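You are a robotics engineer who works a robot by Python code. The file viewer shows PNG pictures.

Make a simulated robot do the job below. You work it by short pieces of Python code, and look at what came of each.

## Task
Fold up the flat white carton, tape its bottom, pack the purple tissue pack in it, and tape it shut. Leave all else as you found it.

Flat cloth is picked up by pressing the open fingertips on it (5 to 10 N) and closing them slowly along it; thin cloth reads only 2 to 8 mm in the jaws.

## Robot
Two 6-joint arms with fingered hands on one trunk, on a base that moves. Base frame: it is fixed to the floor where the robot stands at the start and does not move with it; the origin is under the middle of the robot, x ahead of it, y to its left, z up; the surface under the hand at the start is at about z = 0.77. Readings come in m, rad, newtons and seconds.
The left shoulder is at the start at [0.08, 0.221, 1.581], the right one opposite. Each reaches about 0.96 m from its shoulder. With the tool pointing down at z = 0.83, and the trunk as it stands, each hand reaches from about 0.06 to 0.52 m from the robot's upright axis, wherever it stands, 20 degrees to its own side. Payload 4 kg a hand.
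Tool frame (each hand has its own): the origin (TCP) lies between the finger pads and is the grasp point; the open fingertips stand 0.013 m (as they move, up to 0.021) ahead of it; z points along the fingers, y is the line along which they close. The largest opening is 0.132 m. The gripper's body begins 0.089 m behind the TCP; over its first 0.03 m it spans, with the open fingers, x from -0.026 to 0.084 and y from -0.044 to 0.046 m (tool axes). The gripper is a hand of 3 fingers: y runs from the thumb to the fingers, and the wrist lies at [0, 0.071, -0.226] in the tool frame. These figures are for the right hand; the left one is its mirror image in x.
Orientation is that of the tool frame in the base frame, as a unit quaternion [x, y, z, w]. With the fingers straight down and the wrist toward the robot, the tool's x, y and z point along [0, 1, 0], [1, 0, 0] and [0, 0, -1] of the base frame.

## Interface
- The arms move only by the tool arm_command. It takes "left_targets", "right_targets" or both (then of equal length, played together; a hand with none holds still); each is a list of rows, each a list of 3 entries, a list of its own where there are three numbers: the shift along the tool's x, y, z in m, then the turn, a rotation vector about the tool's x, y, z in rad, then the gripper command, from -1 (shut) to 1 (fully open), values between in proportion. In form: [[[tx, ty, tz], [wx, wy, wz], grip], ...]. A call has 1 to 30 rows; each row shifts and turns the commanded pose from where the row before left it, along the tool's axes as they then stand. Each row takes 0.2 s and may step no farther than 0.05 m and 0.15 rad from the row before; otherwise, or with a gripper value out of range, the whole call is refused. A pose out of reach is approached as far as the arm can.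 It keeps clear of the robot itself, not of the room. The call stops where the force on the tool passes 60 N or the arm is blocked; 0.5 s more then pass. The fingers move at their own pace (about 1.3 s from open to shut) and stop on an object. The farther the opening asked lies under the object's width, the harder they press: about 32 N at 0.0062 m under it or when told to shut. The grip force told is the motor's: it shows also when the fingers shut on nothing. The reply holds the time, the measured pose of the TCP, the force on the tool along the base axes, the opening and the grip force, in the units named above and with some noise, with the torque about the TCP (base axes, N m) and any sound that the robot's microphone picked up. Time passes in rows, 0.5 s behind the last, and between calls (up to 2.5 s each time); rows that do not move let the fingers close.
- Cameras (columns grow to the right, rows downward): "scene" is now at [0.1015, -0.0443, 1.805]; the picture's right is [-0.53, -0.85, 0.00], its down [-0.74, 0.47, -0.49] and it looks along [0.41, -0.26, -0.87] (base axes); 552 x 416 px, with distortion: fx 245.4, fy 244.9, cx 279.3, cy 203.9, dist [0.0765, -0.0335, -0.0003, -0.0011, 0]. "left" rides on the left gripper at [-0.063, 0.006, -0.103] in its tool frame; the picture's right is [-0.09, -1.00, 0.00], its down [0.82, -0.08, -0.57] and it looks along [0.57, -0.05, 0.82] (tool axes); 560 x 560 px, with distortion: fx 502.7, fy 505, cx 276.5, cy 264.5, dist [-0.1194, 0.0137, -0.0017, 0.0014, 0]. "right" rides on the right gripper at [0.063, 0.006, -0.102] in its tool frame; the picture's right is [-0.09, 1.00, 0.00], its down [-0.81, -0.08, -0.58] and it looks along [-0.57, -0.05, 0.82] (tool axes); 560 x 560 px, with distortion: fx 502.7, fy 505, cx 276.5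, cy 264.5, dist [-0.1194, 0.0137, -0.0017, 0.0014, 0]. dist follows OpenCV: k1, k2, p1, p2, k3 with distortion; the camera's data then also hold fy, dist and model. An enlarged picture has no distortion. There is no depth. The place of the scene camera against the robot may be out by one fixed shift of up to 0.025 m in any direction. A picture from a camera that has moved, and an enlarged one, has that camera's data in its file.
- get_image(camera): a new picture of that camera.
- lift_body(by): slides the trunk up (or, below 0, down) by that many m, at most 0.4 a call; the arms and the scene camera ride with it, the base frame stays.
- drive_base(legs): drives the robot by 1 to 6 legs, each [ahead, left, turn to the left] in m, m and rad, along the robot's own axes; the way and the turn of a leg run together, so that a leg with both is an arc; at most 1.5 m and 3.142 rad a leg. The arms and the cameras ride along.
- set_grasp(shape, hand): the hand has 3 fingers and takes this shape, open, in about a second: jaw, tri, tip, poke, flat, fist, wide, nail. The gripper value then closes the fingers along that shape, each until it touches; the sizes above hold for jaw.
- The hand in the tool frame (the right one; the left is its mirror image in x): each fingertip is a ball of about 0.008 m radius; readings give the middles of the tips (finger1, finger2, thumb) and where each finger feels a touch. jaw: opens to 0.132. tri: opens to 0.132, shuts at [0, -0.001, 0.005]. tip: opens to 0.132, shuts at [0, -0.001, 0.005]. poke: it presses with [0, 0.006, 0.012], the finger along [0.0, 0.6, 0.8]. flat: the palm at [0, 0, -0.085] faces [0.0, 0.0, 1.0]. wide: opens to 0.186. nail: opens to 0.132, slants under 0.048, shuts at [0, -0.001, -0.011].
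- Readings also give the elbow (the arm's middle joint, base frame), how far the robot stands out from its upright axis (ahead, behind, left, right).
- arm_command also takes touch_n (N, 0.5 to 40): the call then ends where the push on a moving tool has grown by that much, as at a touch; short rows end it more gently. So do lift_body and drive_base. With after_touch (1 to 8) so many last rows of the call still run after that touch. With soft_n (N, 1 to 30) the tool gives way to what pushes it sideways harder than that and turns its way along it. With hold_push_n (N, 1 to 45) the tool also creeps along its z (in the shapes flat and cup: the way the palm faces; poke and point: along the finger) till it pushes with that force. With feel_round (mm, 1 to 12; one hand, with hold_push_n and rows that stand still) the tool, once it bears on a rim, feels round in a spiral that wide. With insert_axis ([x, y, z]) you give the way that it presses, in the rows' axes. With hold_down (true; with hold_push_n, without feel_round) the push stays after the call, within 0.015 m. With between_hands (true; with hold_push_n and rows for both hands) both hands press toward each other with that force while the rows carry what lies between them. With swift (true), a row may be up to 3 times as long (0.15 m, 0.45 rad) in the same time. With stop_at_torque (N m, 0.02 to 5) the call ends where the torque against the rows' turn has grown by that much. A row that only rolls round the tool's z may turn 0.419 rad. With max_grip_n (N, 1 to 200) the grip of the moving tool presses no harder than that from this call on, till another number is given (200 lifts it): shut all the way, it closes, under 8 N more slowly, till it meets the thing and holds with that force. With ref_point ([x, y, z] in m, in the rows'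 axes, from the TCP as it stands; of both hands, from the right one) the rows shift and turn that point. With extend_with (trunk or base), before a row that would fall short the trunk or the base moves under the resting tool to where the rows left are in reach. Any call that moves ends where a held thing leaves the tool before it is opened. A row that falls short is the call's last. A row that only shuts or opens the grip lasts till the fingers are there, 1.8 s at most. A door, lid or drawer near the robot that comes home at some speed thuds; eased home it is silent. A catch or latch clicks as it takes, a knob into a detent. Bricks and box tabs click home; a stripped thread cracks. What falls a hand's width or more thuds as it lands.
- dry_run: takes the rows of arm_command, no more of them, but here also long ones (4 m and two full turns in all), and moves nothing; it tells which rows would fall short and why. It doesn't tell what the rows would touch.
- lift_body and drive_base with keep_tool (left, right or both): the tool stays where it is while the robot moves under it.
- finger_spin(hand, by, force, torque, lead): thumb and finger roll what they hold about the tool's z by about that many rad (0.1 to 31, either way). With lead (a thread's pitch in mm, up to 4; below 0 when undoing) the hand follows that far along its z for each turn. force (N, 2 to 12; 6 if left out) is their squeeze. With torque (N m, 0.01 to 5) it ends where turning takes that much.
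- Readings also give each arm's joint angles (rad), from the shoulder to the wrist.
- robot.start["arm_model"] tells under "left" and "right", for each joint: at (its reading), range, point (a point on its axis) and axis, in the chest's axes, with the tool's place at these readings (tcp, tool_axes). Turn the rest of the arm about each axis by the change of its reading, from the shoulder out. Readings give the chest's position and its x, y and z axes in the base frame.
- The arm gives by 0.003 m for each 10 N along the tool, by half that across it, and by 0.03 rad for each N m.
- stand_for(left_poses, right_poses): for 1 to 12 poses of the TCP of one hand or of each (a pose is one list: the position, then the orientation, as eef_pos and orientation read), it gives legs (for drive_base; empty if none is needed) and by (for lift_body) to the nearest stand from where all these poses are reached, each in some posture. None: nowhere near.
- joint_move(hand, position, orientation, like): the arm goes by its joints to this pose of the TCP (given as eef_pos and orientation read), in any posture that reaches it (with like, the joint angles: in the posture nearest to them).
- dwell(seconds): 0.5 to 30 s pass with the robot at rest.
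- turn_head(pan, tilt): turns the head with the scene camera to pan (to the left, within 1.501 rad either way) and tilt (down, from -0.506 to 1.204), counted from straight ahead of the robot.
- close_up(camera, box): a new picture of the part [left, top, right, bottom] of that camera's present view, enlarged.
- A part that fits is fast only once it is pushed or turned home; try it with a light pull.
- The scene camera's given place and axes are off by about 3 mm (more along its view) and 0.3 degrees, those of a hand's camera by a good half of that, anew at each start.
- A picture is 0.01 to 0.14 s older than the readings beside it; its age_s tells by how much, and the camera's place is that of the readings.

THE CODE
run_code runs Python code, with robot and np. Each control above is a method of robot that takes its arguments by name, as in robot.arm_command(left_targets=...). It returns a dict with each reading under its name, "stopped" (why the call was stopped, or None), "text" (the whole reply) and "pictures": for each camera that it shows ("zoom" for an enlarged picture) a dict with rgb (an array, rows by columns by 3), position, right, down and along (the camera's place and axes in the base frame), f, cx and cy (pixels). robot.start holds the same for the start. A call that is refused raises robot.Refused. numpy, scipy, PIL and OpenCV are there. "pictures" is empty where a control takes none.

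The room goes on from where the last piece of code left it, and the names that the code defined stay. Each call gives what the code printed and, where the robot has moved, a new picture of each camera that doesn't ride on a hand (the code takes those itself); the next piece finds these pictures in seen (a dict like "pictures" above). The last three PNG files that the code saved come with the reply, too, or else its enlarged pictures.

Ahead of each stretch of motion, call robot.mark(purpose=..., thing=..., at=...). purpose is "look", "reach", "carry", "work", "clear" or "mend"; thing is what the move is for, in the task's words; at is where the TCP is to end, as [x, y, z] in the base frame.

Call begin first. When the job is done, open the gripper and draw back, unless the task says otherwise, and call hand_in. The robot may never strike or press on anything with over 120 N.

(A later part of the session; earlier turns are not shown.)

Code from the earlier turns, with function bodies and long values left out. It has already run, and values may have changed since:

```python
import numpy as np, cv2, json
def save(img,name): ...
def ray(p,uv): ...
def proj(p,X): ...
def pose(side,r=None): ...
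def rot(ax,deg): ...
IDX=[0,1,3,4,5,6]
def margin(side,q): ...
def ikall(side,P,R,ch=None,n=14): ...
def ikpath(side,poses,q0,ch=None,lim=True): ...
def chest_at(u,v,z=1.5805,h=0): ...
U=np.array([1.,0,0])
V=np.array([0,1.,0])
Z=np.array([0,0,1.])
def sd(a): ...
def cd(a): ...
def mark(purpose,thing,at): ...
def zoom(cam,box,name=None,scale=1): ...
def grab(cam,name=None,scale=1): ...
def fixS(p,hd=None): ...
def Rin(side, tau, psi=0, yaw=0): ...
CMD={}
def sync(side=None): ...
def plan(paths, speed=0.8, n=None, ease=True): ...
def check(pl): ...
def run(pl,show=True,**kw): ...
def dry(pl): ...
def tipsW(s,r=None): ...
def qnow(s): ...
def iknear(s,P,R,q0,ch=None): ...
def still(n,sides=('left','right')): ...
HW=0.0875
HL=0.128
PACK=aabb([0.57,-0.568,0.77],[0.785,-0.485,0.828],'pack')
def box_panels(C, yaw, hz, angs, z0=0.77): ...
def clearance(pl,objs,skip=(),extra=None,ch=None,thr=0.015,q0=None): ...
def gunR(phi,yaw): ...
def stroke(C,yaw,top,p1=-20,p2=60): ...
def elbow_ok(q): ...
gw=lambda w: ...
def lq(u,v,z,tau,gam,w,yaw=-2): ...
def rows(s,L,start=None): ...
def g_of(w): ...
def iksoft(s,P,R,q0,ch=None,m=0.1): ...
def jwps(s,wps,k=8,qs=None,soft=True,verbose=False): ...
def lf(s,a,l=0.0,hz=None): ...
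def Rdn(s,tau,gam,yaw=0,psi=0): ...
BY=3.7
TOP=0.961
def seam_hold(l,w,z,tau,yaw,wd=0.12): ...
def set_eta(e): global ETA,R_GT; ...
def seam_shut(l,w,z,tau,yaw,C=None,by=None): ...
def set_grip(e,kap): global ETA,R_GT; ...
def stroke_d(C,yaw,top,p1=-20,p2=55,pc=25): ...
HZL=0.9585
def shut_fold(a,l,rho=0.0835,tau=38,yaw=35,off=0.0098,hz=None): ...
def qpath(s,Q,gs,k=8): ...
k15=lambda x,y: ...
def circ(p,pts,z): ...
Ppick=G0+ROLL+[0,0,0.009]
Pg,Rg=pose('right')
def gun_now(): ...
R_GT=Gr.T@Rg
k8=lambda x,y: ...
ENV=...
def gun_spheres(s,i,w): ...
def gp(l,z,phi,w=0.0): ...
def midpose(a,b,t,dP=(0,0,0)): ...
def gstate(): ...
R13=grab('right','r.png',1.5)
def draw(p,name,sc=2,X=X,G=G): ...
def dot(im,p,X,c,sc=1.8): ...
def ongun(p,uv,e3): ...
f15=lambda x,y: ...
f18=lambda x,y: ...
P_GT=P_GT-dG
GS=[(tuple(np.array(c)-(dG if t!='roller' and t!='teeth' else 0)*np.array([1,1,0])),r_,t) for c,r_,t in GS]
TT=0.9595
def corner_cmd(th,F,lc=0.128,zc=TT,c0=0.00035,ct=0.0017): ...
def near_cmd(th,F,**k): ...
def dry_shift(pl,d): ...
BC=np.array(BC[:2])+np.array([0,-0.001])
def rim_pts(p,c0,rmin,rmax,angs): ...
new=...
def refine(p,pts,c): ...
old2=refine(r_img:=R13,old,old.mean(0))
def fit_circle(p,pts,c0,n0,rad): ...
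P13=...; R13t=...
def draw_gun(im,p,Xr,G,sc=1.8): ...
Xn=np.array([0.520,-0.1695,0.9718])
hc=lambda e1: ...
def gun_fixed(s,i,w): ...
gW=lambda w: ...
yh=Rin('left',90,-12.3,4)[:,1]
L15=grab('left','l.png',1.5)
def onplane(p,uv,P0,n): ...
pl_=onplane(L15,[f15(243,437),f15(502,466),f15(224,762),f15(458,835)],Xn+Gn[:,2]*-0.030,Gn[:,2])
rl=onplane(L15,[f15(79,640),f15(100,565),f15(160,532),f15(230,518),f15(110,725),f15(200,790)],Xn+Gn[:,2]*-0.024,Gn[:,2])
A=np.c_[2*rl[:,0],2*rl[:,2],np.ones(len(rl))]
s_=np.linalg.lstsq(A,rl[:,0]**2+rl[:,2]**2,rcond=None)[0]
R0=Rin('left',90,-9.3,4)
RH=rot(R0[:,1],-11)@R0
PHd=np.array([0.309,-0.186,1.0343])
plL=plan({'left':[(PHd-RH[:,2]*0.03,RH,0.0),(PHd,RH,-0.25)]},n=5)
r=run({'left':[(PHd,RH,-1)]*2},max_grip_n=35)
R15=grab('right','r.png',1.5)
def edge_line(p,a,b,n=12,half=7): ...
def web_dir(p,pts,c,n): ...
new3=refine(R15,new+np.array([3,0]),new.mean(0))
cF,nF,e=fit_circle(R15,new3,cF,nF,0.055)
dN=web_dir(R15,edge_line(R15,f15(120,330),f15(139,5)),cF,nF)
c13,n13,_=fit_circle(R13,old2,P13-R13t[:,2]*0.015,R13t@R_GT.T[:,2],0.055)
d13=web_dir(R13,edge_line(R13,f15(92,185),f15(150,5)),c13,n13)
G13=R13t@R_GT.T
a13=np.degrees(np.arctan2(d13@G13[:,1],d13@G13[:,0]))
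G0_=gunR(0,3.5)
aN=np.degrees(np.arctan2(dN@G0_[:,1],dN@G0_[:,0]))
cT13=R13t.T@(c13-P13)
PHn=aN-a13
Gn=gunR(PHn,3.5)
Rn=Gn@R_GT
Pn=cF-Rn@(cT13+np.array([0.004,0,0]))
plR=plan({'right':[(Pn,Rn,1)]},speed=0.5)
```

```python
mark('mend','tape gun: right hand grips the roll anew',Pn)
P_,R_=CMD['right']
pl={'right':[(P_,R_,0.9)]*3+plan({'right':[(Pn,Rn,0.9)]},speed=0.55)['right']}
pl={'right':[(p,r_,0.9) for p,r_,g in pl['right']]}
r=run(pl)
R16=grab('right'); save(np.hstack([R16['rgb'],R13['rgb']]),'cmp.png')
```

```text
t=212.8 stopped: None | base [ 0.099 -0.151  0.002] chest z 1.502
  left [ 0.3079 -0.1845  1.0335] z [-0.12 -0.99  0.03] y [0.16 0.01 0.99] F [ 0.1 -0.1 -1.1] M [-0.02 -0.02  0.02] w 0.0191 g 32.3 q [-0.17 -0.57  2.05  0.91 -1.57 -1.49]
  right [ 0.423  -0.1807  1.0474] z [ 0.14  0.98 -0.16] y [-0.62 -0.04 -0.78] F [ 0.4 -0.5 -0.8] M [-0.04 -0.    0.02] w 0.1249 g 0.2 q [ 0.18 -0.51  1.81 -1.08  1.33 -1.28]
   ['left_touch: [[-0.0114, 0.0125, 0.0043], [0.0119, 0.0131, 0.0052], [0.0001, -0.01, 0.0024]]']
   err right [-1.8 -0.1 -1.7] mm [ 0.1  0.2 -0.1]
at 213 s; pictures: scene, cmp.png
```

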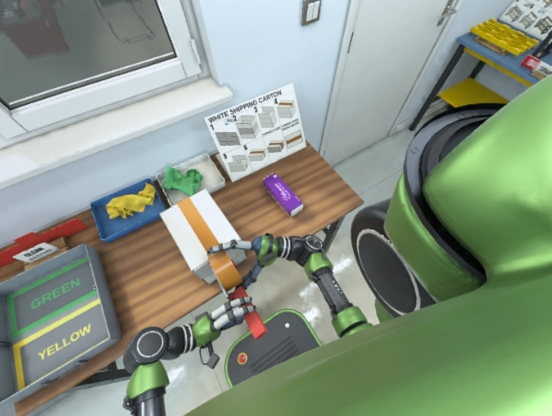

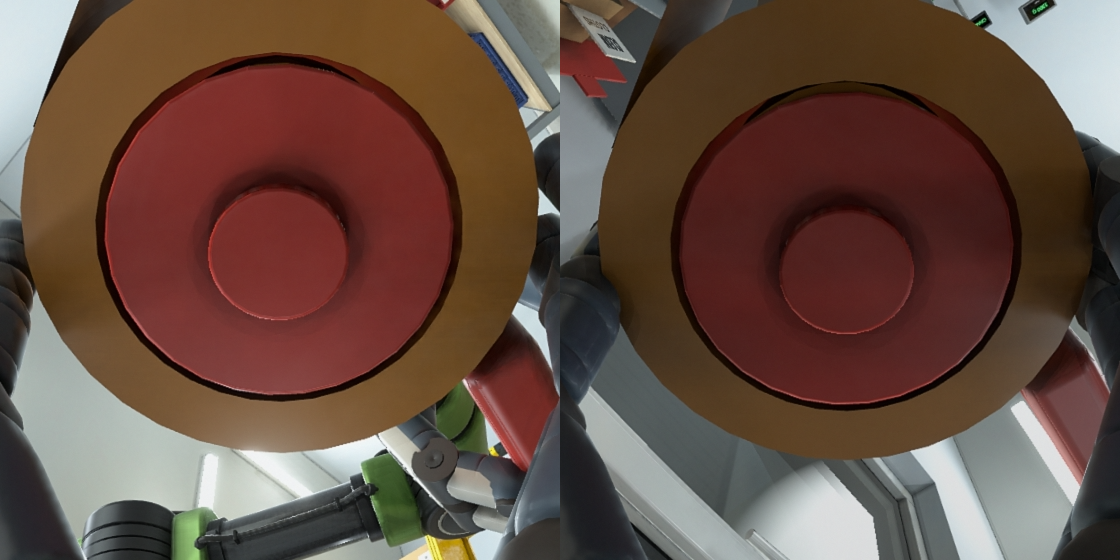

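```python
def gun_fit(p,verbose=True):
    P_,R_=pose('right'); G=R_@R_GT.T
    c=P_+R_@cT_now; n=R_@nT_now
    for it in range(2):
        e1=G[:,0]-n*(G[:,0]@n); e1/=np.linalg.norm(e1); e2=np.cross(n,e1)
        pts=proj(p,[c+0.055*(cd(a)*e1+sd(a)*e2) for a in range(0,360,10)]); pts=pts[(pts>12).all(1)&(pts<548).all(1)]
        cc=proj(p,c)[0]; out=[]
        for q in pts:
            d=q-cc; r0=np.linalg.norm(d); o=rim_pts(p,cc,r0-(16,6)[it],r0+(16,6)[it],[np.degrees(np.arctan2(d[1],d[0]))])
            if len(o): out.append(o[0])
        c,n,e=fit_circle(p,np.array(out),c,n,0.055)
    e1=G[:,0]-n*(G[:,0]@n); e1/=np.linalg.norm(e1); e2=np.cross(n,e1)
    w0=c+0.0555*(cd(39)*e1+sd(39)*e2); dw=cd(-51.1)*e1+sd(-51.1)*e2
    a,b=proj(p,[w0+0.008*dw,w0+0.028*dw]); 
    if b[1]<4: b=a+(b-a)*(a[1]-4)/(a[1]-b[1])
    d=web_dir(p,edge_line(p,a,b,half=10),c,n); ang=np.degrees(np.arctan2(d@G[:,1],d@G[:,0]))+51.1
    if verbose: print('roll face (tool)',(R_.T@(c-P_)).round(4),'n',(R_.T@n).round(3),'turn %.1f deg'%ang,'res %.4f'%e)
    return R_.T@(c-P_),R_.T@n,ang
nT13=R13t.T@n13; cT_now=cT13+np.array([0.004,-0.001,-0.001]); nT_now=nT13
c_,n_,a_=gun_fit(R16)
```

```text
roll face (tool) [ 0.0054 -0.0011 -0.014 ] n [ 0.211  0.008 -0.977] turn 0.2 deg res 0.0002
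at 213 s; pictures: none, as the robot has not moved
```

```python
sync('right'); P_,R_=CMD['right']; P_=P_+R_@np.array([0.001,-0.002,0.0])
r=run({'right':[(P_,R_,0.8),(P_,R_,-1),(P_,R_,-1)]})
print([l for l in r['text'].split('\n') if 'fingertips' in l])
R16=grab('right'); cT_now=c_-np.array([0.001,-0.002,0]); c_,n_,a_=gun_fit(R16); save(np.hstack([R16['rgb'],R13['rgb']]),'cmp.png')
```

```text
t=215.6 stopped: None | base [ 0.099 -0.151  0.002] chest z 1.502
  left [ 0.3082 -0.1844  1.0334] z [-0.12 -0.99  0.03] y [0.16 0.01 0.99] F [ 1.9  0.7 -0.4] M [ 0.01 -0.02  0.04] w 0.0192 g 32.0 q [-0.17 -0.57  2.05  0.91 -1.57 -1.49]
  right [ 0.4268 -0.1804  1.0491] z [ 0.14  0.98 -0.16] y [-0.62 -0.04 -0.78] F [-2.1 -1.   3.5] M [-0.04  0.06  0.04] w 0.0964 g 32.0 q [ 0.18 -0.5   1.81 -1.08  1.32 -1.27]
   ['left_mean force: [0.43, 0.06, 0.13]', 'left_touch: [[-0.0111, 0.0126, 0.0042], [0.0118, 0.0118, 0.0043], [0.0, -0.0109, 0.0028]]', 'right_mean force: [-0.31, 0.13, 1.3]', 'right_touch: [[0.0108, 0.055, 0.0053], [-0.0099, 0.0547, 0.006], [-0.0009, -0.0503, 0.0037]]']
   err right [1.7 0.5 0.7] mm [-0.  -0.   0.2]
['left_fingertips: [[-0.0125, 0.017, 0.0044], [0.0124, 0.0172, 0.0042], [-0.0002, -0.0148, 0.0032]]', 'right_fingertips: [[0.012, 0.0605, 0.0057], [-0.0121, 0.0587, 0.0053], [-0.0002, -0.0555, 0.0035]]']
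roll face (tool) [ 0.0042  0.0031 -0.0166] n [ 0.208  0.022 -0.978] turn 0.5 deg res 0.0002
at 216 s; pictures: scene, cmp.png
```

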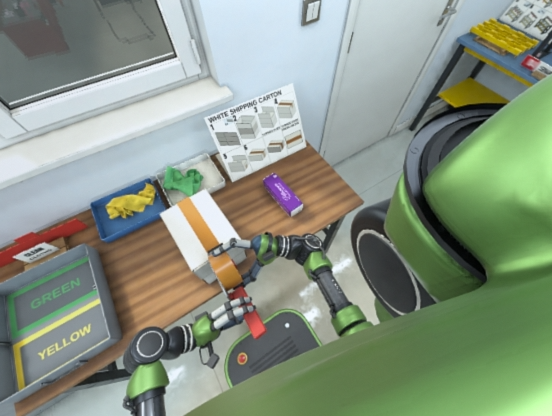

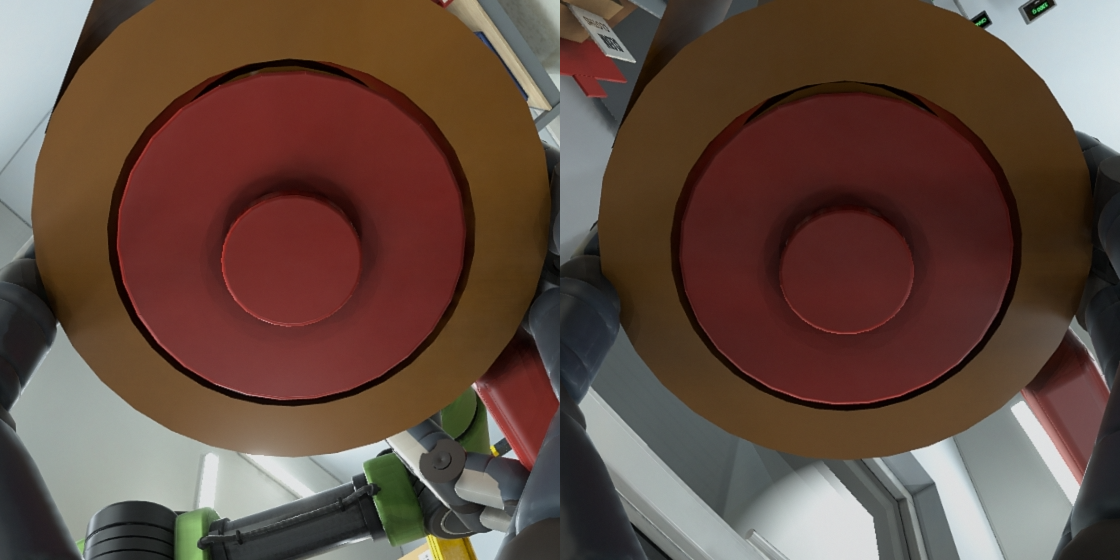

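```python
P_GT=P_GT-R_GT@np.array([0.004,0.001,-0.001]); cT_now=c_; gstate()
sync('left')
Lh=seam_shut(0.035,0.012,TOP+0.008,38,22)
wpL=[(PHd-RH[:,2]*0.004,RH,-0.25),(PHd-RH[:,2]*0.055,RH,-0.1),
 (np.array([0.39,-0.098,1.055]),rot(yh,-9)@Rin('left',86,-11,4),-0.4),
 (np.array([0.52,-0.085,1.035]),Rin('left',62,-5,6),-1),
 (Lh[0]+np.array([-0.02,0.015,0.025]),Lh[1],-1),Lh]
plL=plan({'left':wpL[1:]},speed=0.8); 
plL={'left':[(CMD['left'][0],CMD['left'][1],-0.2)]*2+[(p,r_,max(g,-0.2) if i<4 else g) for i,(p,r_,g) in enumerate(plL['left'])]}
check(plL); clearance(plL,ENV,extra=gun_spheres); dry(plL)
qL=ikpath('left',[(p,r) for p,r,g in plL['left']],qnow('left'))[0][-1]
wpR=[gp(-0.137,0.968,60),gp(-0.145,0.961,55),gp(-0.144,0.952,52),gp(-0.135,0.947,50),gp(-0.135,TT-0.057,50),gp(-0.135,TT-0.057,22)]
plR=plan({'right':wpR},speed=0.45)
clearance({'right':plR['right'],'left':[Lh]*len(plR['right'])},[],extra=gun_spheres,q0={'left':qL}); dry(plR)
print([round(g,2) for p,r_,g in plL['left']])
```

```text
roller l,w,z [-0.1206 -0.0006  0.97  ] F(l,w,z) [-0.3  0.1  5.3] left F [0.4 0.2 0.1] []
 check left n 17 maxerr 0.0000 minmargin 0.03 maxdq 0.17 end q [-0.3   0.28  1.51 -0.03 -1.82 -0.83]
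   clr arms (-0.0018, 0, 'ftip', 'handle')
every row is in reach
left fingertips at the last pose, as now bent (base frame): [[0.596, -0.35, 0.979], [0.62, -0.347, 0.978], [0.604, -0.322, 0.96]]
   clr arms (0.0325, 16, 'cam', 'roll')
every row is in reach
right fingertips at the last pose, as now bent (base frame): [[0.375, -0.296, 1.007], [0.375, -0.29, 1.031], [0.488, -0.316, 1.029]]
[-0.2, -0.2, -0.2, -0.2, -0.2, -0.2, -0.47, -0.61, -0.75, -0.89, -1.0, -1.0, -1.0, -1.0, -1.0, -1.0, -1.0]
at 216 s; pictures: scene
```

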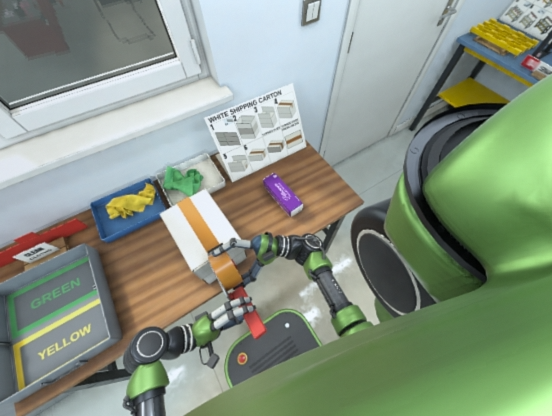

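```python
mark('reach','white carton: hold it down for taping',Lh[0])
r=run(plL); gstate()
mark('work','white carton: hold it down for taping',Lh[0])
r=run(still(4,('left',)),hold_push_n=14,hold_down=True,insert_axis=[float(x) for x in CMD['left'][1].T@(-Z)],show=False); gstate()
print([l for l in r['text'].split('\n') if 'press' in l or 'width' in l or 'touch' in l])
R16=grab('right'); c_,n_,a_=gun_fit(R16)
z2=zoom('scene',[160,200,266,300],'z2.png',1.8); zf2=fixS(z2)
```

```text
t=221.0 stopped: None | base [ 0.099 -0.151  0.002] chest z 1.503
  left [ 0.6774 -0.1491  0.9712] z [ 0.27 -0.55 -0.79] y [ 0.34 -0.71  0.61] F [-0.   0.1  0.1] M [ 0.06 -0.02  0.01] w 0.0 g 31.7 q [-0.3   0.27  1.53 -0.03 -1.83 -0.83]
  right [ 0.4283 -0.1813  1.0477] z [ 0.14  0.98 -0.16] y [-0.61 -0.04 -0.79] F [-0.1 -0.4  0.7] M [-0.03 -0.32  0.03] w 0.0964 g 31.7 q [ 0.18 -0.5   1.8  -1.07  1.33 -1.28]
   ['right_touch: [[0.0108, 0.0558, 0.0046], [-0.0093, 0.0555, 0.0055], [-0.0007, -0.0499, 0.0037]]']
   err left [ 3.2 -1.2  0.6] mm [ 0.1 -0.1 -0.2]
roller l,w,z [-0.1184 -0.0018  0.9694] F(l,w,z) [-0.1 -0.4  4.7] left F [-0.   0.1  0.1] []
roller l,w,z [-0.1196 -0.0022  0.9697] F(l,w,z) [ 0.  -0.3  3.9] left F [-2.2  1.1 10.8] []
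['left_still pressing with: 14', 'left_gripper_width: 0.0', 'right_gripper_width: 0.0964', 'right_touch: [[0.011, 0.0548, 0.0046], [-0.01, 0.0543, 0.0048], [0.0, -0.0497, 0.0038]]']
roll face (tool) [ 0.0027  0.0044 -0.0148] n [ 0.205  0.024 -0.978] turn 0.8 deg res 0.0003
at 223 s; pictures: scene, z2.png
```

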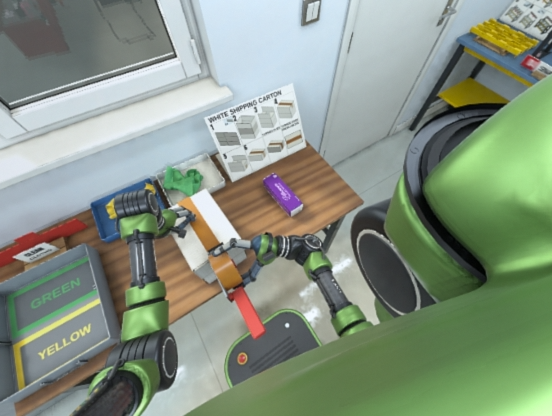

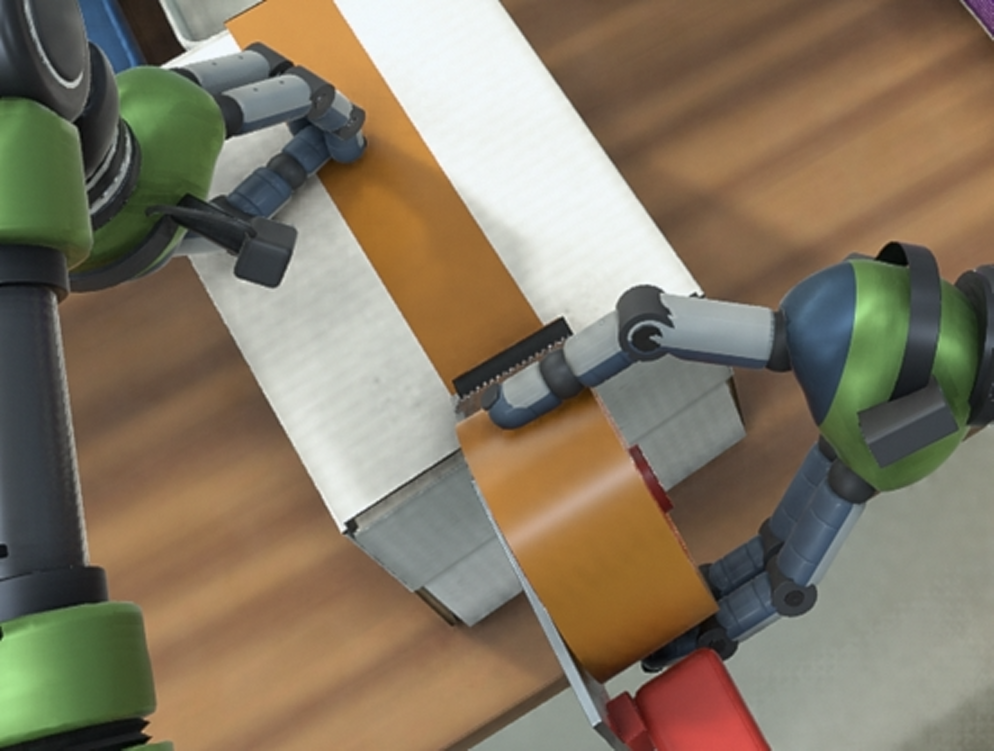

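```python
sync('right')
wpR=[gp(-0.136,0.9665,61),gp(-0.145,0.961,56),gp(-0.144,0.953,53)]
plR=plan({'right':wpR},n=7); check(plR)
mark('work','tape gun: roll the tape over the near edge and down the end wall',plR['right'][-1][0])
r=run(plR,touch_n=10); gstate()
z2=zoom('scene',[180,230,256,300],'z2.png',1.8); zf2=fixS(z2)
```

```text
check right n 7 maxerr 0.0001 minmargin 0.64 maxdq 0.08 end q [ 0.19 -0.5   1.91 -1.27  1.2  -0.9 ]
t=224.5 stopped: None | base [ 0.099 -0.151  0.002] chest z 1.501
  left [ 0.6756 -0.1485  0.9674] z [ 0.28 -0.56 -0.78] y [ 0.33 -0.71  0.62] F [-4.1  1.6 13.4] M [-0.01 -0.11  0.  ] w 0.0 g 4.8 q [-0.3   0.26  1.53 -0.03 -1.81 -0.83]
  right [ 0.4269 -0.1807  1.0551] z [ 0.06  0.97 -0.22] y [-0.81 -0.08 -0.57] F [-1.6  0.9 -5.2] M [-0.01  0.04  0.  ] w 0.0964 g 32.0 q [ 0.18 -0.52  1.92 -1.28  1.19 -0.9 ]
   ['right_touch: [[0.0117, 0.0547, 0.0049], [-0.0097, 0.0551, 0.0054], [0.0002, -0.0503, 0.0043]]']
   err right [-2.1  0.7  0.2] mm [-0.3  0.4  0.1]
roller l,w,z [-0.1469  0.0005  0.9527] F(l,w,z) [-1.6  1.  -1.2] left F [-4.   1.9 13.4] []
at 225 s; pictures: scene, z2.png
```

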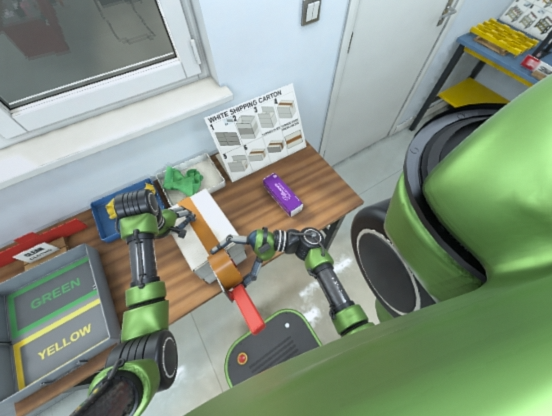

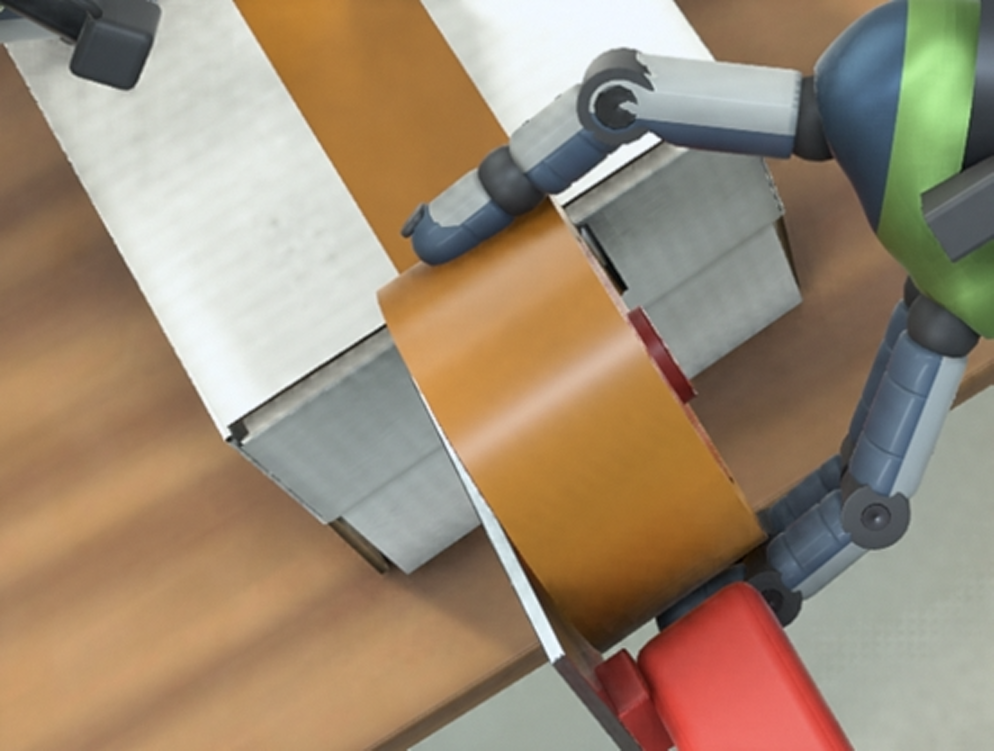

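```python
wpR=[gp(-0.135,0.948,51),gp(-0.134,0.935,50),gp(-0.134,TT-0.056,50)]
plR=plan({'right':wpR},n=9); check(plR)
r=run(plR,touch_n=13); gstate()
z2=zoom('scene',[180,230,256,300],'z2.png',1.8); zf2=fixS(z2)
```

```text
check right n 9 maxerr 0.0001 minmargin 0.66 maxdq 0.03 end q [ 0.17 -0.43  1.74 -1.26  1.19 -0.96]
t=227.4 stopped: None | base [ 0.099 -0.151  0.002] chest z 1.501
  left [ 0.6779 -0.1492  0.9675] z [ 0.28 -0.56 -0.78] y [ 0.33 -0.71  0.62] F [ 3.1  1.9 14.1] M [-0.07 -0.2   0.07] w 0.0 g 5.3 q [-0.3   0.27  1.52 -0.03 -1.8  -0.83]
  right [ 0.4415 -0.1795  1.0084] z [ 0.04  0.97 -0.22] y [-0.85 -0.09 -0.52] F [-6.9 -0.5 -3.4] M [-0.05  0.73  0.07] w 0.0954 g 32.1 q [ 0.16 -0.44  1.75 -1.28  1.18 -0.94]
   ['left_touch: [-, [0.0083, 0.001, 0.0099], -]', 'right_touch: [[0.0106, 0.0569, 0.0047], [-0.0106, 0.0566, 0.0051], [0.0003, -0.0481, 0.0042]]']
   err right [-2.8  0.7 -0.4] mm [-0.1  1.4  0.5]
roller l,w,z [-0.1394  0.0014  0.9016] F(l,w,z) [-7.  -0.   0.6] left F [ 3.2  1.7 14.1] ['heard: rip, rip']
at 227 s; pictures: scene, z2.png
```

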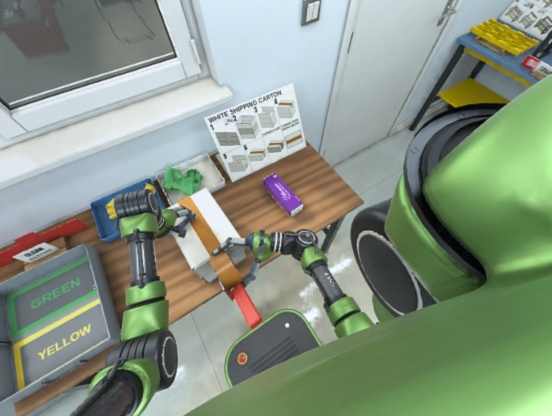

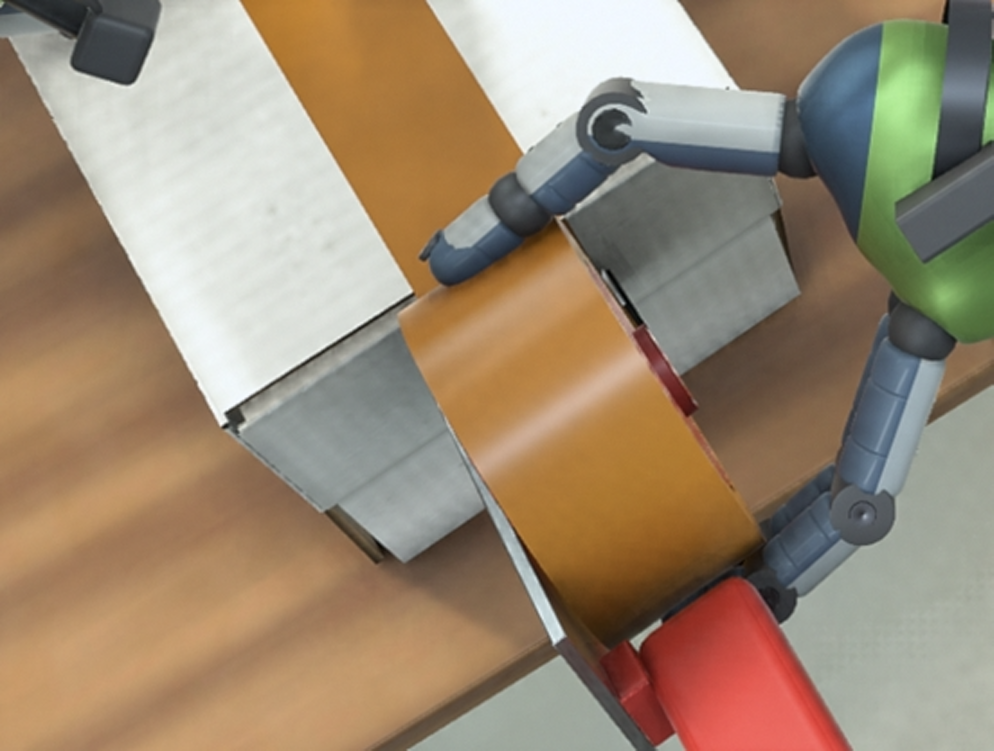

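```python
plR=plan({'right':[gp(-0.135,TT-0.057,26)]},n=7); check(plR)
mark('work','tape gun: tilt it to cut the tape',plR['right'][-1][0])
r=run(plR,touch_n=10); gstate()
z2=zoom('scene',[180,225,256,295],'z2.png',1.8); zf2=fixS(z2)
```

```text
check right n 7 maxerr 0.0001 minmargin 0.73 maxdq 0.13 end q [ 0.11 -0.32  1.81 -1.65  1.04 -0.31]
t=230.1 stopped: None | base [ 0.099 -0.151  0.002] chest z 1.501
  left [ 0.678  -0.1493  0.9675] z [ 0.28 -0.56 -0.78] y [ 0.33 -0.71  0.62] F [ 3.3  2.7 13.1] M [-0.03 -0.21  0.  ] w 0.0 g 5.1 q [-0.3   0.27  1.52 -0.03 -1.8  -0.83]
  right [ 0.4869 -0.1757  1.023 ] z [-0.06  0.96 -0.26] y [-0.99 -0.1  -0.12] F [-8.4 -2.  -3.9] M [-0.09  0.6   0.1 ] w 0.0953 g 31.3 q [ 0.1  -0.33  1.83 -1.67  1.03 -0.28]
   ['left_touch: [-, [0.0079, 0.0009, 0.0098], -]', 'right_touch: [[0.0113, 0.0575, 0.004], [-0.0104, 0.0563, 0.0047], [-0.0001, -0.0483, 0.0045]]']
   err right [-4.6  0.4 -1.3] mm [-0.3  1.5  0.3]
roller l,w,z [-0.1429  0.0003  0.9008] F(l,w,z) [-8.5 -1.5  0.1] left F [ 3.4  2.5 13.1] ['heard: snap']
at 230 s; pictures: scene, z2.png
```

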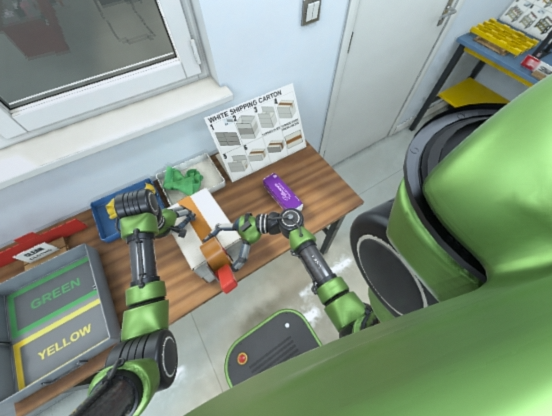

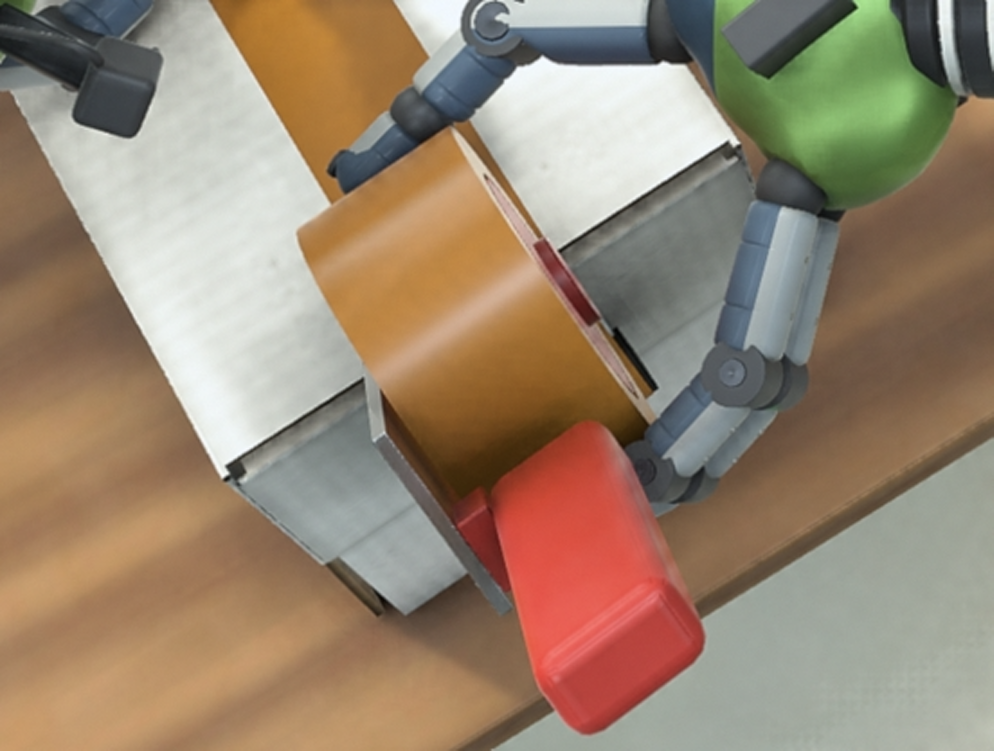

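```python
HT=0.1895   # height of the carton with its top flaps out
def flip_hand(s,Cb,a,psi0,beta,yaw=0,dz=0.03,w=0.08,dl=0.0):
    # Cb centre of the whole carton, a its roll so far (about -V), dz contact offset toward the taped side
    sg=1 if s=='right' else -1; Rb=rot(Z,yaw)@rot(V,-a); t=w/2+0.008
    R=Rin(s,90,psi0); R=R@rot([0,1,0],beta)
    xs=0.012*np.sign(R[:,0]@V*sg) if abs(beta)>1e-6 else 0.0
    for it in range(3):
        f=R@np.array([xs,t,0.005]); th=R@np.array([0,-t,0.005]); d=(f-th)@V*sg
        R=R@rot([1,0,0],-np.degrees(d/(2*t))/max(abs(R[:,2]@V),0.3))
    th=R@np.array([0,-t,0.005]); m=(th+R@np.array([xs,t,0.005]))/2
    P=np.array([dl,-sg*(HW+0.008),dz])-m
    return np.array(Cb)+Rb@P,Rb@R
def beta_for(s,psi,b0):
    # tilt about the tool's y that makes the hand point down at both ends
    R=Rin(s,90,psi); return -b0*np.clip(R[:,0]@Z*1.0,-1,1)
def flip_path(s,psi0,sgn,b0,C0,C1=None,n=19,dz=0.03,yaw=0):
    out=[]; C1=C0 if C1 is None else C1
    for k in np.linspace(0,1,n):
        a=sgn*180*k; hgt=abs(HL*sd(a))+abs(HT/2*cd(a)); hgt=max(hgt,0.16 if 50<abs(a)<130 else 0)
        Cb=np.array([*(np.array(C0)+(np.array(C1)-C0)*k),0.77+hgt+0.012*np.sin(np.pi*k)**0.5])
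        out.append(flip_hand(s,Cb,a,psi0,beta_for(s,psi0+a,b0),yaw,dz))
    return out
P_,R_=flip_path('right',90,-1,30,[0.64,-0.16])[0]; print(P_,R_[:,2],R_[:,1])
P_,R_=flip_path('right',90,-1,30,[0.64,-0.16])[-1]; print(P_,R_[:,2],R_[:,1])
res=[]
for ub in (0.12,0.2):
  for zc in (1.38,1.46,1.54):
    ch=chest_at(ub,-0.16,zc)
    for psi0 in (110,90,70,50):
      for b0 in (20,35):
        path=flip_path('left',psi0,-1,b0,[0.64,-0.16])
        for br in ('A','B'):
            mid_=len(path)//2
            qs=[q for q in ikall('left',*path[mid_],ch,n=8) if (q[5]<0)==(br=='A')]
            best=None
            for q in qs:
                Q1,E1=ikpath('left',path[mid_:],q,ch); Q2,E2=ikpath('left',path[mid_::-1],q,ch)
                Q=np.vstack([Q2[::-1],Q1[1:]]); e=max(E1.max(),E2.max()); m=min(margin('left',x) for x in Q)
                sc=(e,m,np.abs(Q[:,5]).min(),np.abs(Q[:,5]).max(),np.abs(Q[:,6]).max(),Q[:,3].min())
                if best is None or (sc[0]-sc[1]*0.01)<(best[0]-best[1]*0.01): best=sc
            if best and best[0]<0.02: print(ub,zc,psi0,b0,br,np.round(best,3))
```

```text
[ 0.6404 -0.2628  0.892 ] [-0.0722  0.8638 -0.4987] [-0.9974 -0.0625  0.0361]
[ 0.6396 -0.2628  0.832 ] [ 0.0722  0.8638 -0.4987] [ 0.9974 -0.0625  0.0361]
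0.12 1.46 110 20 B [0.002 0.154 1.095 1.853 2.077 0.211]
0.12 1.46 110 35 B [0.    0.143 0.977 1.864 2.464 0.983]
0.12 1.46 90 35 B [0.003 0.    1.077 2.007 2.674 0.701]
0.2 1.46 110 20 B [0.    0.021 1.161 1.986 2.216 0.939]
0.2 1.54 110 20 B [0.019 0.261 1.13  1.746 2.011 0.483]
0.2 1.54 110 35 B [0.    0.302 1.001 1.705 2.295 0.863]
0.2 1.54 90 35 B [0.    0.13  1.016 1.877 2.507 0.574]
at 230 s; pictures: none, as the robot has not moved
```

```python
for zc in (1.50,1.53):
  ch=chest_at(0.2,-0.155,zc)
  for psi0 in (115,110,100):
    for b0 in (28,33):
      o=[]
      for s in ('left','right'):
        path=flip_path(s,psi0,-1,b0,[0.642,-0.162],[0.63,-0.16],dz=0.04,yaw=3)
        mid_=len(path)//2; q=[q for q in ikall(s,*path[mid_],ch,n=12) if q[5]>0]
        if not q: o.append(None); continue
        q=q[0]
        Q1,E1=ikpath(s,path[mid_:],q,ch); Q2,E2=ikpath(s,path[mid_::-1],q,ch); Q=np.vstack([Q2[::-1],Q1[1:]])
        o.append((round(max(E1.max(),E2.max()),4),round(min(margin(s,x) for x in Q),2),round(Q[:,3].min(),2),np.round(Q[0][IDX],2).tolist(),np.round(Q[-1][IDX],2).tolist()))
      print(zc,psi0,b0); print('   ',o[0]); print('   ',o[1])
```

```text
1.5 115 28
    (np.float64(0.0002), 0.24, np.float64(0.99), [0.3, -0.21, 1.41, -1.43, 1.07, -1.0], [0.24, 0.09, 0.99, -2.43, 1.77, 2.21])
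    (np.float64(0.0002), 0.21, np.float64(0.84), [0.34, -0.11, 1.32, -1.49, 1.2, -0.97], [0.24, 0.2, 0.84, -2.5, 1.8, 2.11])
1.5 115 33
    (np.float64(0.0001), 0.26, np.float64(1.11), [0.27, -0.25, 1.5, -1.51, 1.0, -0.96], [0.23, 0.03, 1.11, -2.45, 1.75, 2.3])
    (np.float64(0.0002), 0.22, np.float64(0.99), [0.32, -0.15, 1.41, -1.56, 1.14, -0.94], [0.23, 0.13, 0.99, -2.51, 1.79, 2.21])
1.5 110 28
    (np.float64(0.0002), 0.19, np.float64(0.97), [0.29, -0.21, 1.45, -1.53, 1.04, -0.86], [0.23, 0.11, 0.97, -2.44, 1.81, 2.28])
    (np.float64(0.0002), 0.17, np.float64(0.82), [0.33, -0.12, 1.36, -1.58, 1.17, -0.85], [0.23, 0.22, 0.82, -2.51, 1.84, 2.19])
1.5 110 33
    (np.float64(0.0001), 0.21, np.float64(1.1), [0.26, -0.24, 1.53, -1.62, 0.97, -0.82], [0.22, 0.05, 1.1, -2.45, 1.8, 2.38])
    (np.float64(0.0002), 0.17, np.float64(0.98), [0.3, -0.15, 1.45, -1.66, 1.11, -0.82], [0.22, 0.15, 0.98, -2.52, 1.84, 2.29])
1.5 100 28
    (np.float64(0.0001), 0.11, np.float64(0.9), [0.27, -0.2, 1.5, -1.72, 1.01, -0.59], [0.22, 0.16, 0.9, -2.43, 1.9, 2.42])
    (np.float64(0.0002), 0.09, np.float64(0.72), [0.3, -0.1, 1.41, -1.75, 1.14, -0.61], [0.21, 0.29, 0.72, -2.52, 1.91, 2.31])
1.5 100 33
    (np.float64(0.0001), 0.12, np.float64(1.04), [0.24, -0.22, 1.57, -1.83, 0.97, -0.53], [0.2, 0.1, 1.04, -2.45, 1.89, 2.52])
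    (np.float64(0.0001), 0.09, np.float64(0.9), [0.28, -0.13, 1.49, -1.85, 1.1, -0.56], [0.2, 0.21, 0.9, -2.52, 1.92, 2.42])
1.53 115 28
    (np.float64(0.0002), 0.34, np.float64(0.78), [0.3, -0.16, 1.27, -1.38, 1.09, -1.1], [0.24, 0.17, 0.78, -2.45, 1.66, 2.12])
    (np.float64(0.0001), 0.32, np.float64(0.56), [0.34, -0.07, 1.17, -1.46, 1.21, -1.08], [0.24, 0.31, 0.56, -2.52, 1.65, 2.01])
1.53 115 33
    (np.float64(0.0001), 0.35, np.float64(0.93), [0.27, -0.21, 1.36, -1.45, 1.01, -1.07], [0.23, 0.09, 0.93, -2.46, 1.66, 2.22])
    (np.float64(0.0002), 0.33, np.float64(0.78), [0.32, -0.11, 1.28, -1.52, 1.14, -1.05], [0.23, 0.2, 0.78, -2.52, 1.68, 2.13])
1.53 110 28
    (np.float64(0.0002), 0.3, np.float64(0.75), [0.29, -0.17, 1.32, -1.47, 1.04, -0.97], [0.23, 0.19, 0.75, -2.45, 1.71, 2.19])
    (np.float64(0.0001), 0.28, np.float64(0.51), [0.32, -0.07, 1.22, -1.54, 1.17, -0.96], [0.23, 0.34, 0.51, -2.53, 1.69, 2.08])
1.53 110 33
    (np.float64(0.0001), 0.3, np.float64(0.92), [0.26, -0.21, 1.41, -1.55, 0.97, -0.93], [0.22, 0.11, 0.92, -2.46, 1.7, 2.3])
    (np.float64(0.0002), 0.28, np.float64(0.76), [0.3, -0.11, 1.32, -1.61, 1.11, -0.92], [0.22, 0.22, 0.76, -2.54, 1.72, 2.21])
1.53 100 28
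    (np.float64(0.0001), 0.21, np.float64(0.64), [0.27, -0.16, 1.37, -1.66, 1.0, -0.7], [0.22, 0.26, 0.64, -2.46, 1.78, 2.32])
    (np.float64(0.0011), 0.18, np.float64(0.21), [0.3, -0.07, 1.28, -1.7, 1.13, -0.72], [0.21, 0.5, 0.21, -2.55, 1.67, 2.15])
1.53 100 33
    (np.float64(0.0002), 0.22, np.float64(0.84), [0.24, -0.19, 1.45, -1.77, 0.95, -0.64], [0.2, 0.17, 0.84, -2.47, 1.79, 2.44])
    (np.float64(0.0001), 0.19, np.float64(0.66), [0.28, -0.1, 1.37, -1.8, 1.08, -0.67], [0.2, 0.3, 0.66, -2.55, 1.79, 2.33])
at 230 s; pictures: none, as the robot has not moved
```

```python
GS=[g for g in GS if g[2]!='handle']+[((e1,-0.016+0.205*(e1+0.22),0),0.016,'handle') for e1 in (-0.18,-0.205,-0.23,-0.255,-0.28)]
BOXo=box_panels(BC,BY,HZL,[90,90,90,90])
PSI0,BET=110,32
sync('left')
chF=chest_at(0.2,-0.155,1.502)
pathL=flip_path('left',PSI0,-1,BET,[0.642,-0.162],[0.63,-0.16],dz=0.04,yaw=3)
PLpre=pathL[0][0]+np.array([0,0.045,0.035])
qB=iknear('left',PLpre-np.array([0.101,0,0]),pathL[0][1],np.array([0.26,-0.24,0,1.53,-1.6,0.98,-0.83])); print(qB[IDX].round(2))
qA0=iknear('left',*CMD['left'],qnow('left'))
qA1=iknear('left',CMD['left'][0]+np.array([-0.005,0.02,0.045]),CMD['left'][1],qA0)
for qm in ([0.0,-0.15,0,1.70,-0.9,0.0,-0.83],[0.1,-0.2,0,1.6,-1.2,0.0,-0.83],[0.1,-0.25,0,1.55,-1.4,0.0,-0.83]):
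    wl=qpath('left',[qA0,qA1,qm,qB],[-1,-1,-0.4,g_of(0.08)])
    print(np.round([w[0] for w in wl[::2]],2).tolist())
Rhome=Rg; Phome=Ppick-Rg@np.array([0.003,0.002,0.0])
wr=jwps('right',[gp(-0.168,0.91,28),(np.array([0.43,-0.33,1.05]),rot(U,-20)@gp(0,0,45)[1],-1),(Phome+np.array([-0.105,0.01,0.11]),Rhome,-1)],verbose=True)
print(np.round([w[0] for w in wr[::2]],2).tolist())
```

```text
[ 0.4  -0.23  1.61 -1.69  1.12 -0.72]
[[0.67, -0.13, 1.01], [0.68, -0.1, 1.01], [0.71, -0.07, 1.0], [0.74, -0.03, 0.99], [0.76, -0.0, 1.0], [0.76, 0.01, 1.03], [0.74, -0.0, 1.05], [0.72, -0.02, 1.06], [0.69, -0.03, 1.06], [0.66, -0.04, 1.04], [0.61, -0.03, 1.0], [0.56, -0.02, 0.96]]
[[0.67, -0.13, 1.01], [0.68, -0.1, 1.0], [0.7, -0.05, 0.97], [0.71, 0.01, 0.95], [0.72, 0.06, 0.94], [0.72, 0.08, 0.94], [0.71, 0.07, 0.95], [0.69, 0.05, 0.95], [0.68, 0.03, 0.96], [0.65, 0.01, 0.96], [0.61, -0.01, 0.95], [0.56, -0.01, 0.94]]
[[0.67, -0.13, 1.01], [0.68, -0.1, 1.0], [0.69, -0.04, 0.96], [0.7, 0.02, 0.93], [0.69, 0.08, 0.91], [0.69, 0.1, 0.9], [0.67, 0.1, 0.9], [0.65, 0.07, 0.89], [0.64, 0.04, 0.89], [0.62, 0.01, 0.9], [0.6, -0.01, 0.91], [0.56, -0.01, 0.93]]
  wp 0 [ 0.14 -0.42  1.9  -1.61  1.07 -0.37] tilt off 0 deg pos off 0.000
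  wp 1 [ 0.73 -0.36  2.06 -1.72  1.68 -0.62] tilt off 0 deg pos off 0.000
[[0.49, -0.18, 1.02], [0.47, -0.18, 1.03], [0.46, -0.18, 1.03], [0.45, -0.18, 1.03], [0.46, -0.19, 1.04], [0.46, -0.23, 1.06], [0.44, -0.28, 1.06], [0.43, -0.32, 1.05], [0.44, -0.35, 1.04], [0.47, -0.42, 1.0], [0.51, -0.52, 0.96], [0.56, -0.63, 0.93]]
at 230 s; pictures: none, as the robot has not moved
```

```python
plR=plan({'right':[gp(-0.172,0.915,28,-0.01),(np.array([0.44,-0.245,1.05]),rot(U,-8)@gp(0,0,33)[1],-1)]},speed=0.6); check(plR); clearance(plR,ENV+BOXo,extra=gun_spheres); dry(plR)
```

```text
check right n 6 maxerr 0.0000 minmargin 0.53 maxdq 0.09 end q [ 0.43 -0.44  2.03 -1.71  1.35 -0.4 ]
   clr ('left', 'ftip', 'body') (0.001, 5)
   clr ('left', 'thumb', 'body') (0.002, 5)
   clr ('left', 'ttip', 'body') (0.0019, 5)
   clr ('left', 'ftip', 'Lflap') (-0.0046, 5)
   clr ('left', 'thumb', 'Lflap') (-0.0036, 5)
   clr ('left', 'ttip', 'Lflap') (-0.0037, 5)
   clr ('left', 'ftip', 'Rflap') (-0.0028, 0)
   clr ('left', 'ttip', 'Rflap') (0.002, 5)
   clr ('left', 'ftip', 'Fflap') (-0.0014, 0)
   clr ('left', 'thumb', 'Fflap') (0.004, 5)
   clr ('left', 'ttip', 'Fflap') (-0.0006, 5)
   clr ('right', 'roller', 'body') (0.0043, 0)
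   clr ('right', 'teeth', 'body') (0.0006, 0)
   clr arms (0.0478, 0, 'cam', 'roll')
right hand would fall short: row 4, 5, 6 (row 4: the arm would meet the robot's body; short by 0.006 m and 0.017 rad; the last pose is in reach with the trunk moved by 0.05 m; with extend_with the robot looks for a place from which the rows are in reach)
right fingertips at the last pose, as now bent (base frame): [[0.297, -0.35, 1.023], [0.294, -0.339, 1.044], [0.405, -0.362, 1.062]]
at 230 s; pictures: scene
```

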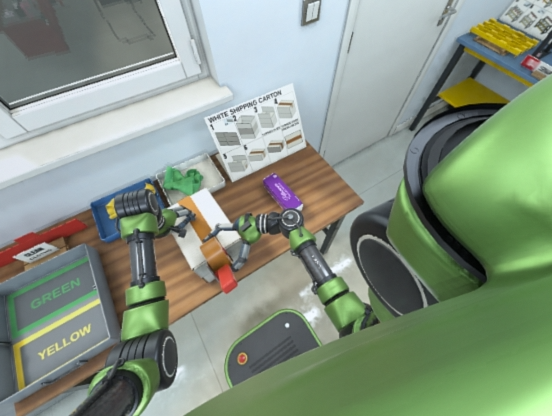

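```python
w1=gp(-0.164,0.915,25,-0.008); w2=gp(-0.166,0.955,18,-0.06)
wr=jwps('right',[w1,w2,(np.array([0.54,-0.43,1.03]),rot(U,-38)@gp(0,0,42)[1],-1),(Phome+np.array([-0.105,0.01,0.11]),Rhome,-1)],verbose=True)
plR=plan({'right':wr},speed=0.7); check(plR); clearance(plR,ENV+BOXo+[PACK],extra=gun_spheres,skip=[(a,b) for a in ('ftip','ttip','thumb') for b in ('body','Lflap','Rflap','Fflap')]); dry(plR)
print(np.round([w[0] for w in plR['right']],2).tolist())
```

```text
wp 0 [ 0.16 -0.39  1.91 -1.67  1.09 -0.27] tilt off 0 deg pos off 0.000
  wp 1 [ 0.34 -0.3   1.99 -1.8   1.31  0.  ] tilt off 0 deg pos off 0.000
  wp 2 [ 0.64 -0.02  1.88 -2.01  1.63 -0.62] tilt off 0 deg pos off 0.000
 check right n 24 maxerr 0.0002 minmargin 0.27 maxdq 0.16 end q [ 0.83  0.29  1.33 -2.41  1.74 -2.07]
   clr ('right', 'roller', 'body') (0.0066, 0)
   clr ('right', 'teeth', 'body') (0.0026, 0)
   clr arms (0.0493, 0, 'cam', 'roll')
every row is in reach
right fingertips at the last pose, as now bent (base frame): [[0.34, -0.879, 0.917], [0.322, -0.864, 0.91], [0.399, -0.779, 0.913]]
[[0.48, -0.18, 1.03], [0.47, -0.19, 1.04], [0.47, -0.21, 1.07], [0.48, -0.24, 1.08], [0.49, -0.27, 1.07], [0.5, -0.3, 1.06], [0.51, -0.32, 1.06], [0.52, -0.35, 1.05], [0.52, -0.37, 1.04], [0.53, -0.4, 1.04], [0.54, -0.42, 1.03], [0.55, -0.45, 1.02], [0.55, -0.48, 1.02], [0.56, -0.5, 1.01], [0.56, -0.53, 1.0], [0.57, -0.56, 1.0], [0.57, -0.59, 0.99], [0.58, -0.61, 0.98], [0.58, -0.63, 0.97], [0.58, -0.65, 0.96], [0.58, -0.67, 0.95], [0.58, -0.68, 0.93], [0.58, -0.68, 0.92], [0.58, -0.69, 0.92]]
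at 230 s; pictures: scene
```

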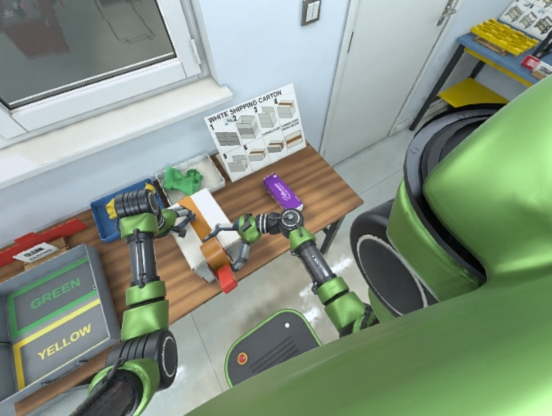

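```python
plR=plan({'right':[w1,w2]},n=6)
mark('clear','tape gun: draw it off the taped carton',w2[0])
r=run(plR); gstate()
z2=zoom('scene',[180,225,256,295],'z2.png',1.8); zf2=fixS(z2)
```

```text
t=231.9 stopped: None | base [ 0.099 -0.151  0.002] chest z 1.503
  left [ 0.6781 -0.1494  0.9675] z [ 0.27 -0.56 -0.78] y [ 0.33 -0.71  0.62] F [ 1.6  1.8 14.2] M [-0.08 -0.2   0.02] w 0.0 g 5.0 q [-0.3   0.26  1.52 -0.03 -1.8  -0.83]
  right [ 0.4816 -0.2359  1.0767] z [-0.09  0.96 -0.26] y [-1.   -0.09 -0.01] F [-0.3 -0.6 -4.2] M [ 0.01 -0.09  0.  ] w 0.0953 g 31.9 q [ 0.33 -0.32  2.   -1.81  1.31 -0.  ]
   ['left_touch: [-, [0.0085, 0.0011, 0.0096], -]', 'right_touch: [[0.0115, 0.0565, 0.0039], [-0.0103, 0.0561, 0.0054], [0.0006, -0.0475, 0.004]]']
   err right [ 0.2  0.5 -1. ] mm [-0.3 -0.  -0. ]
roller l,w,z [-0.1658 -0.0601  0.954 ] F(l,w,z) [-0.4 -0.6 -0.2] left F [ 1.7  1.7 14.2] []
at 232 s; pictures: scene, z2.png
```

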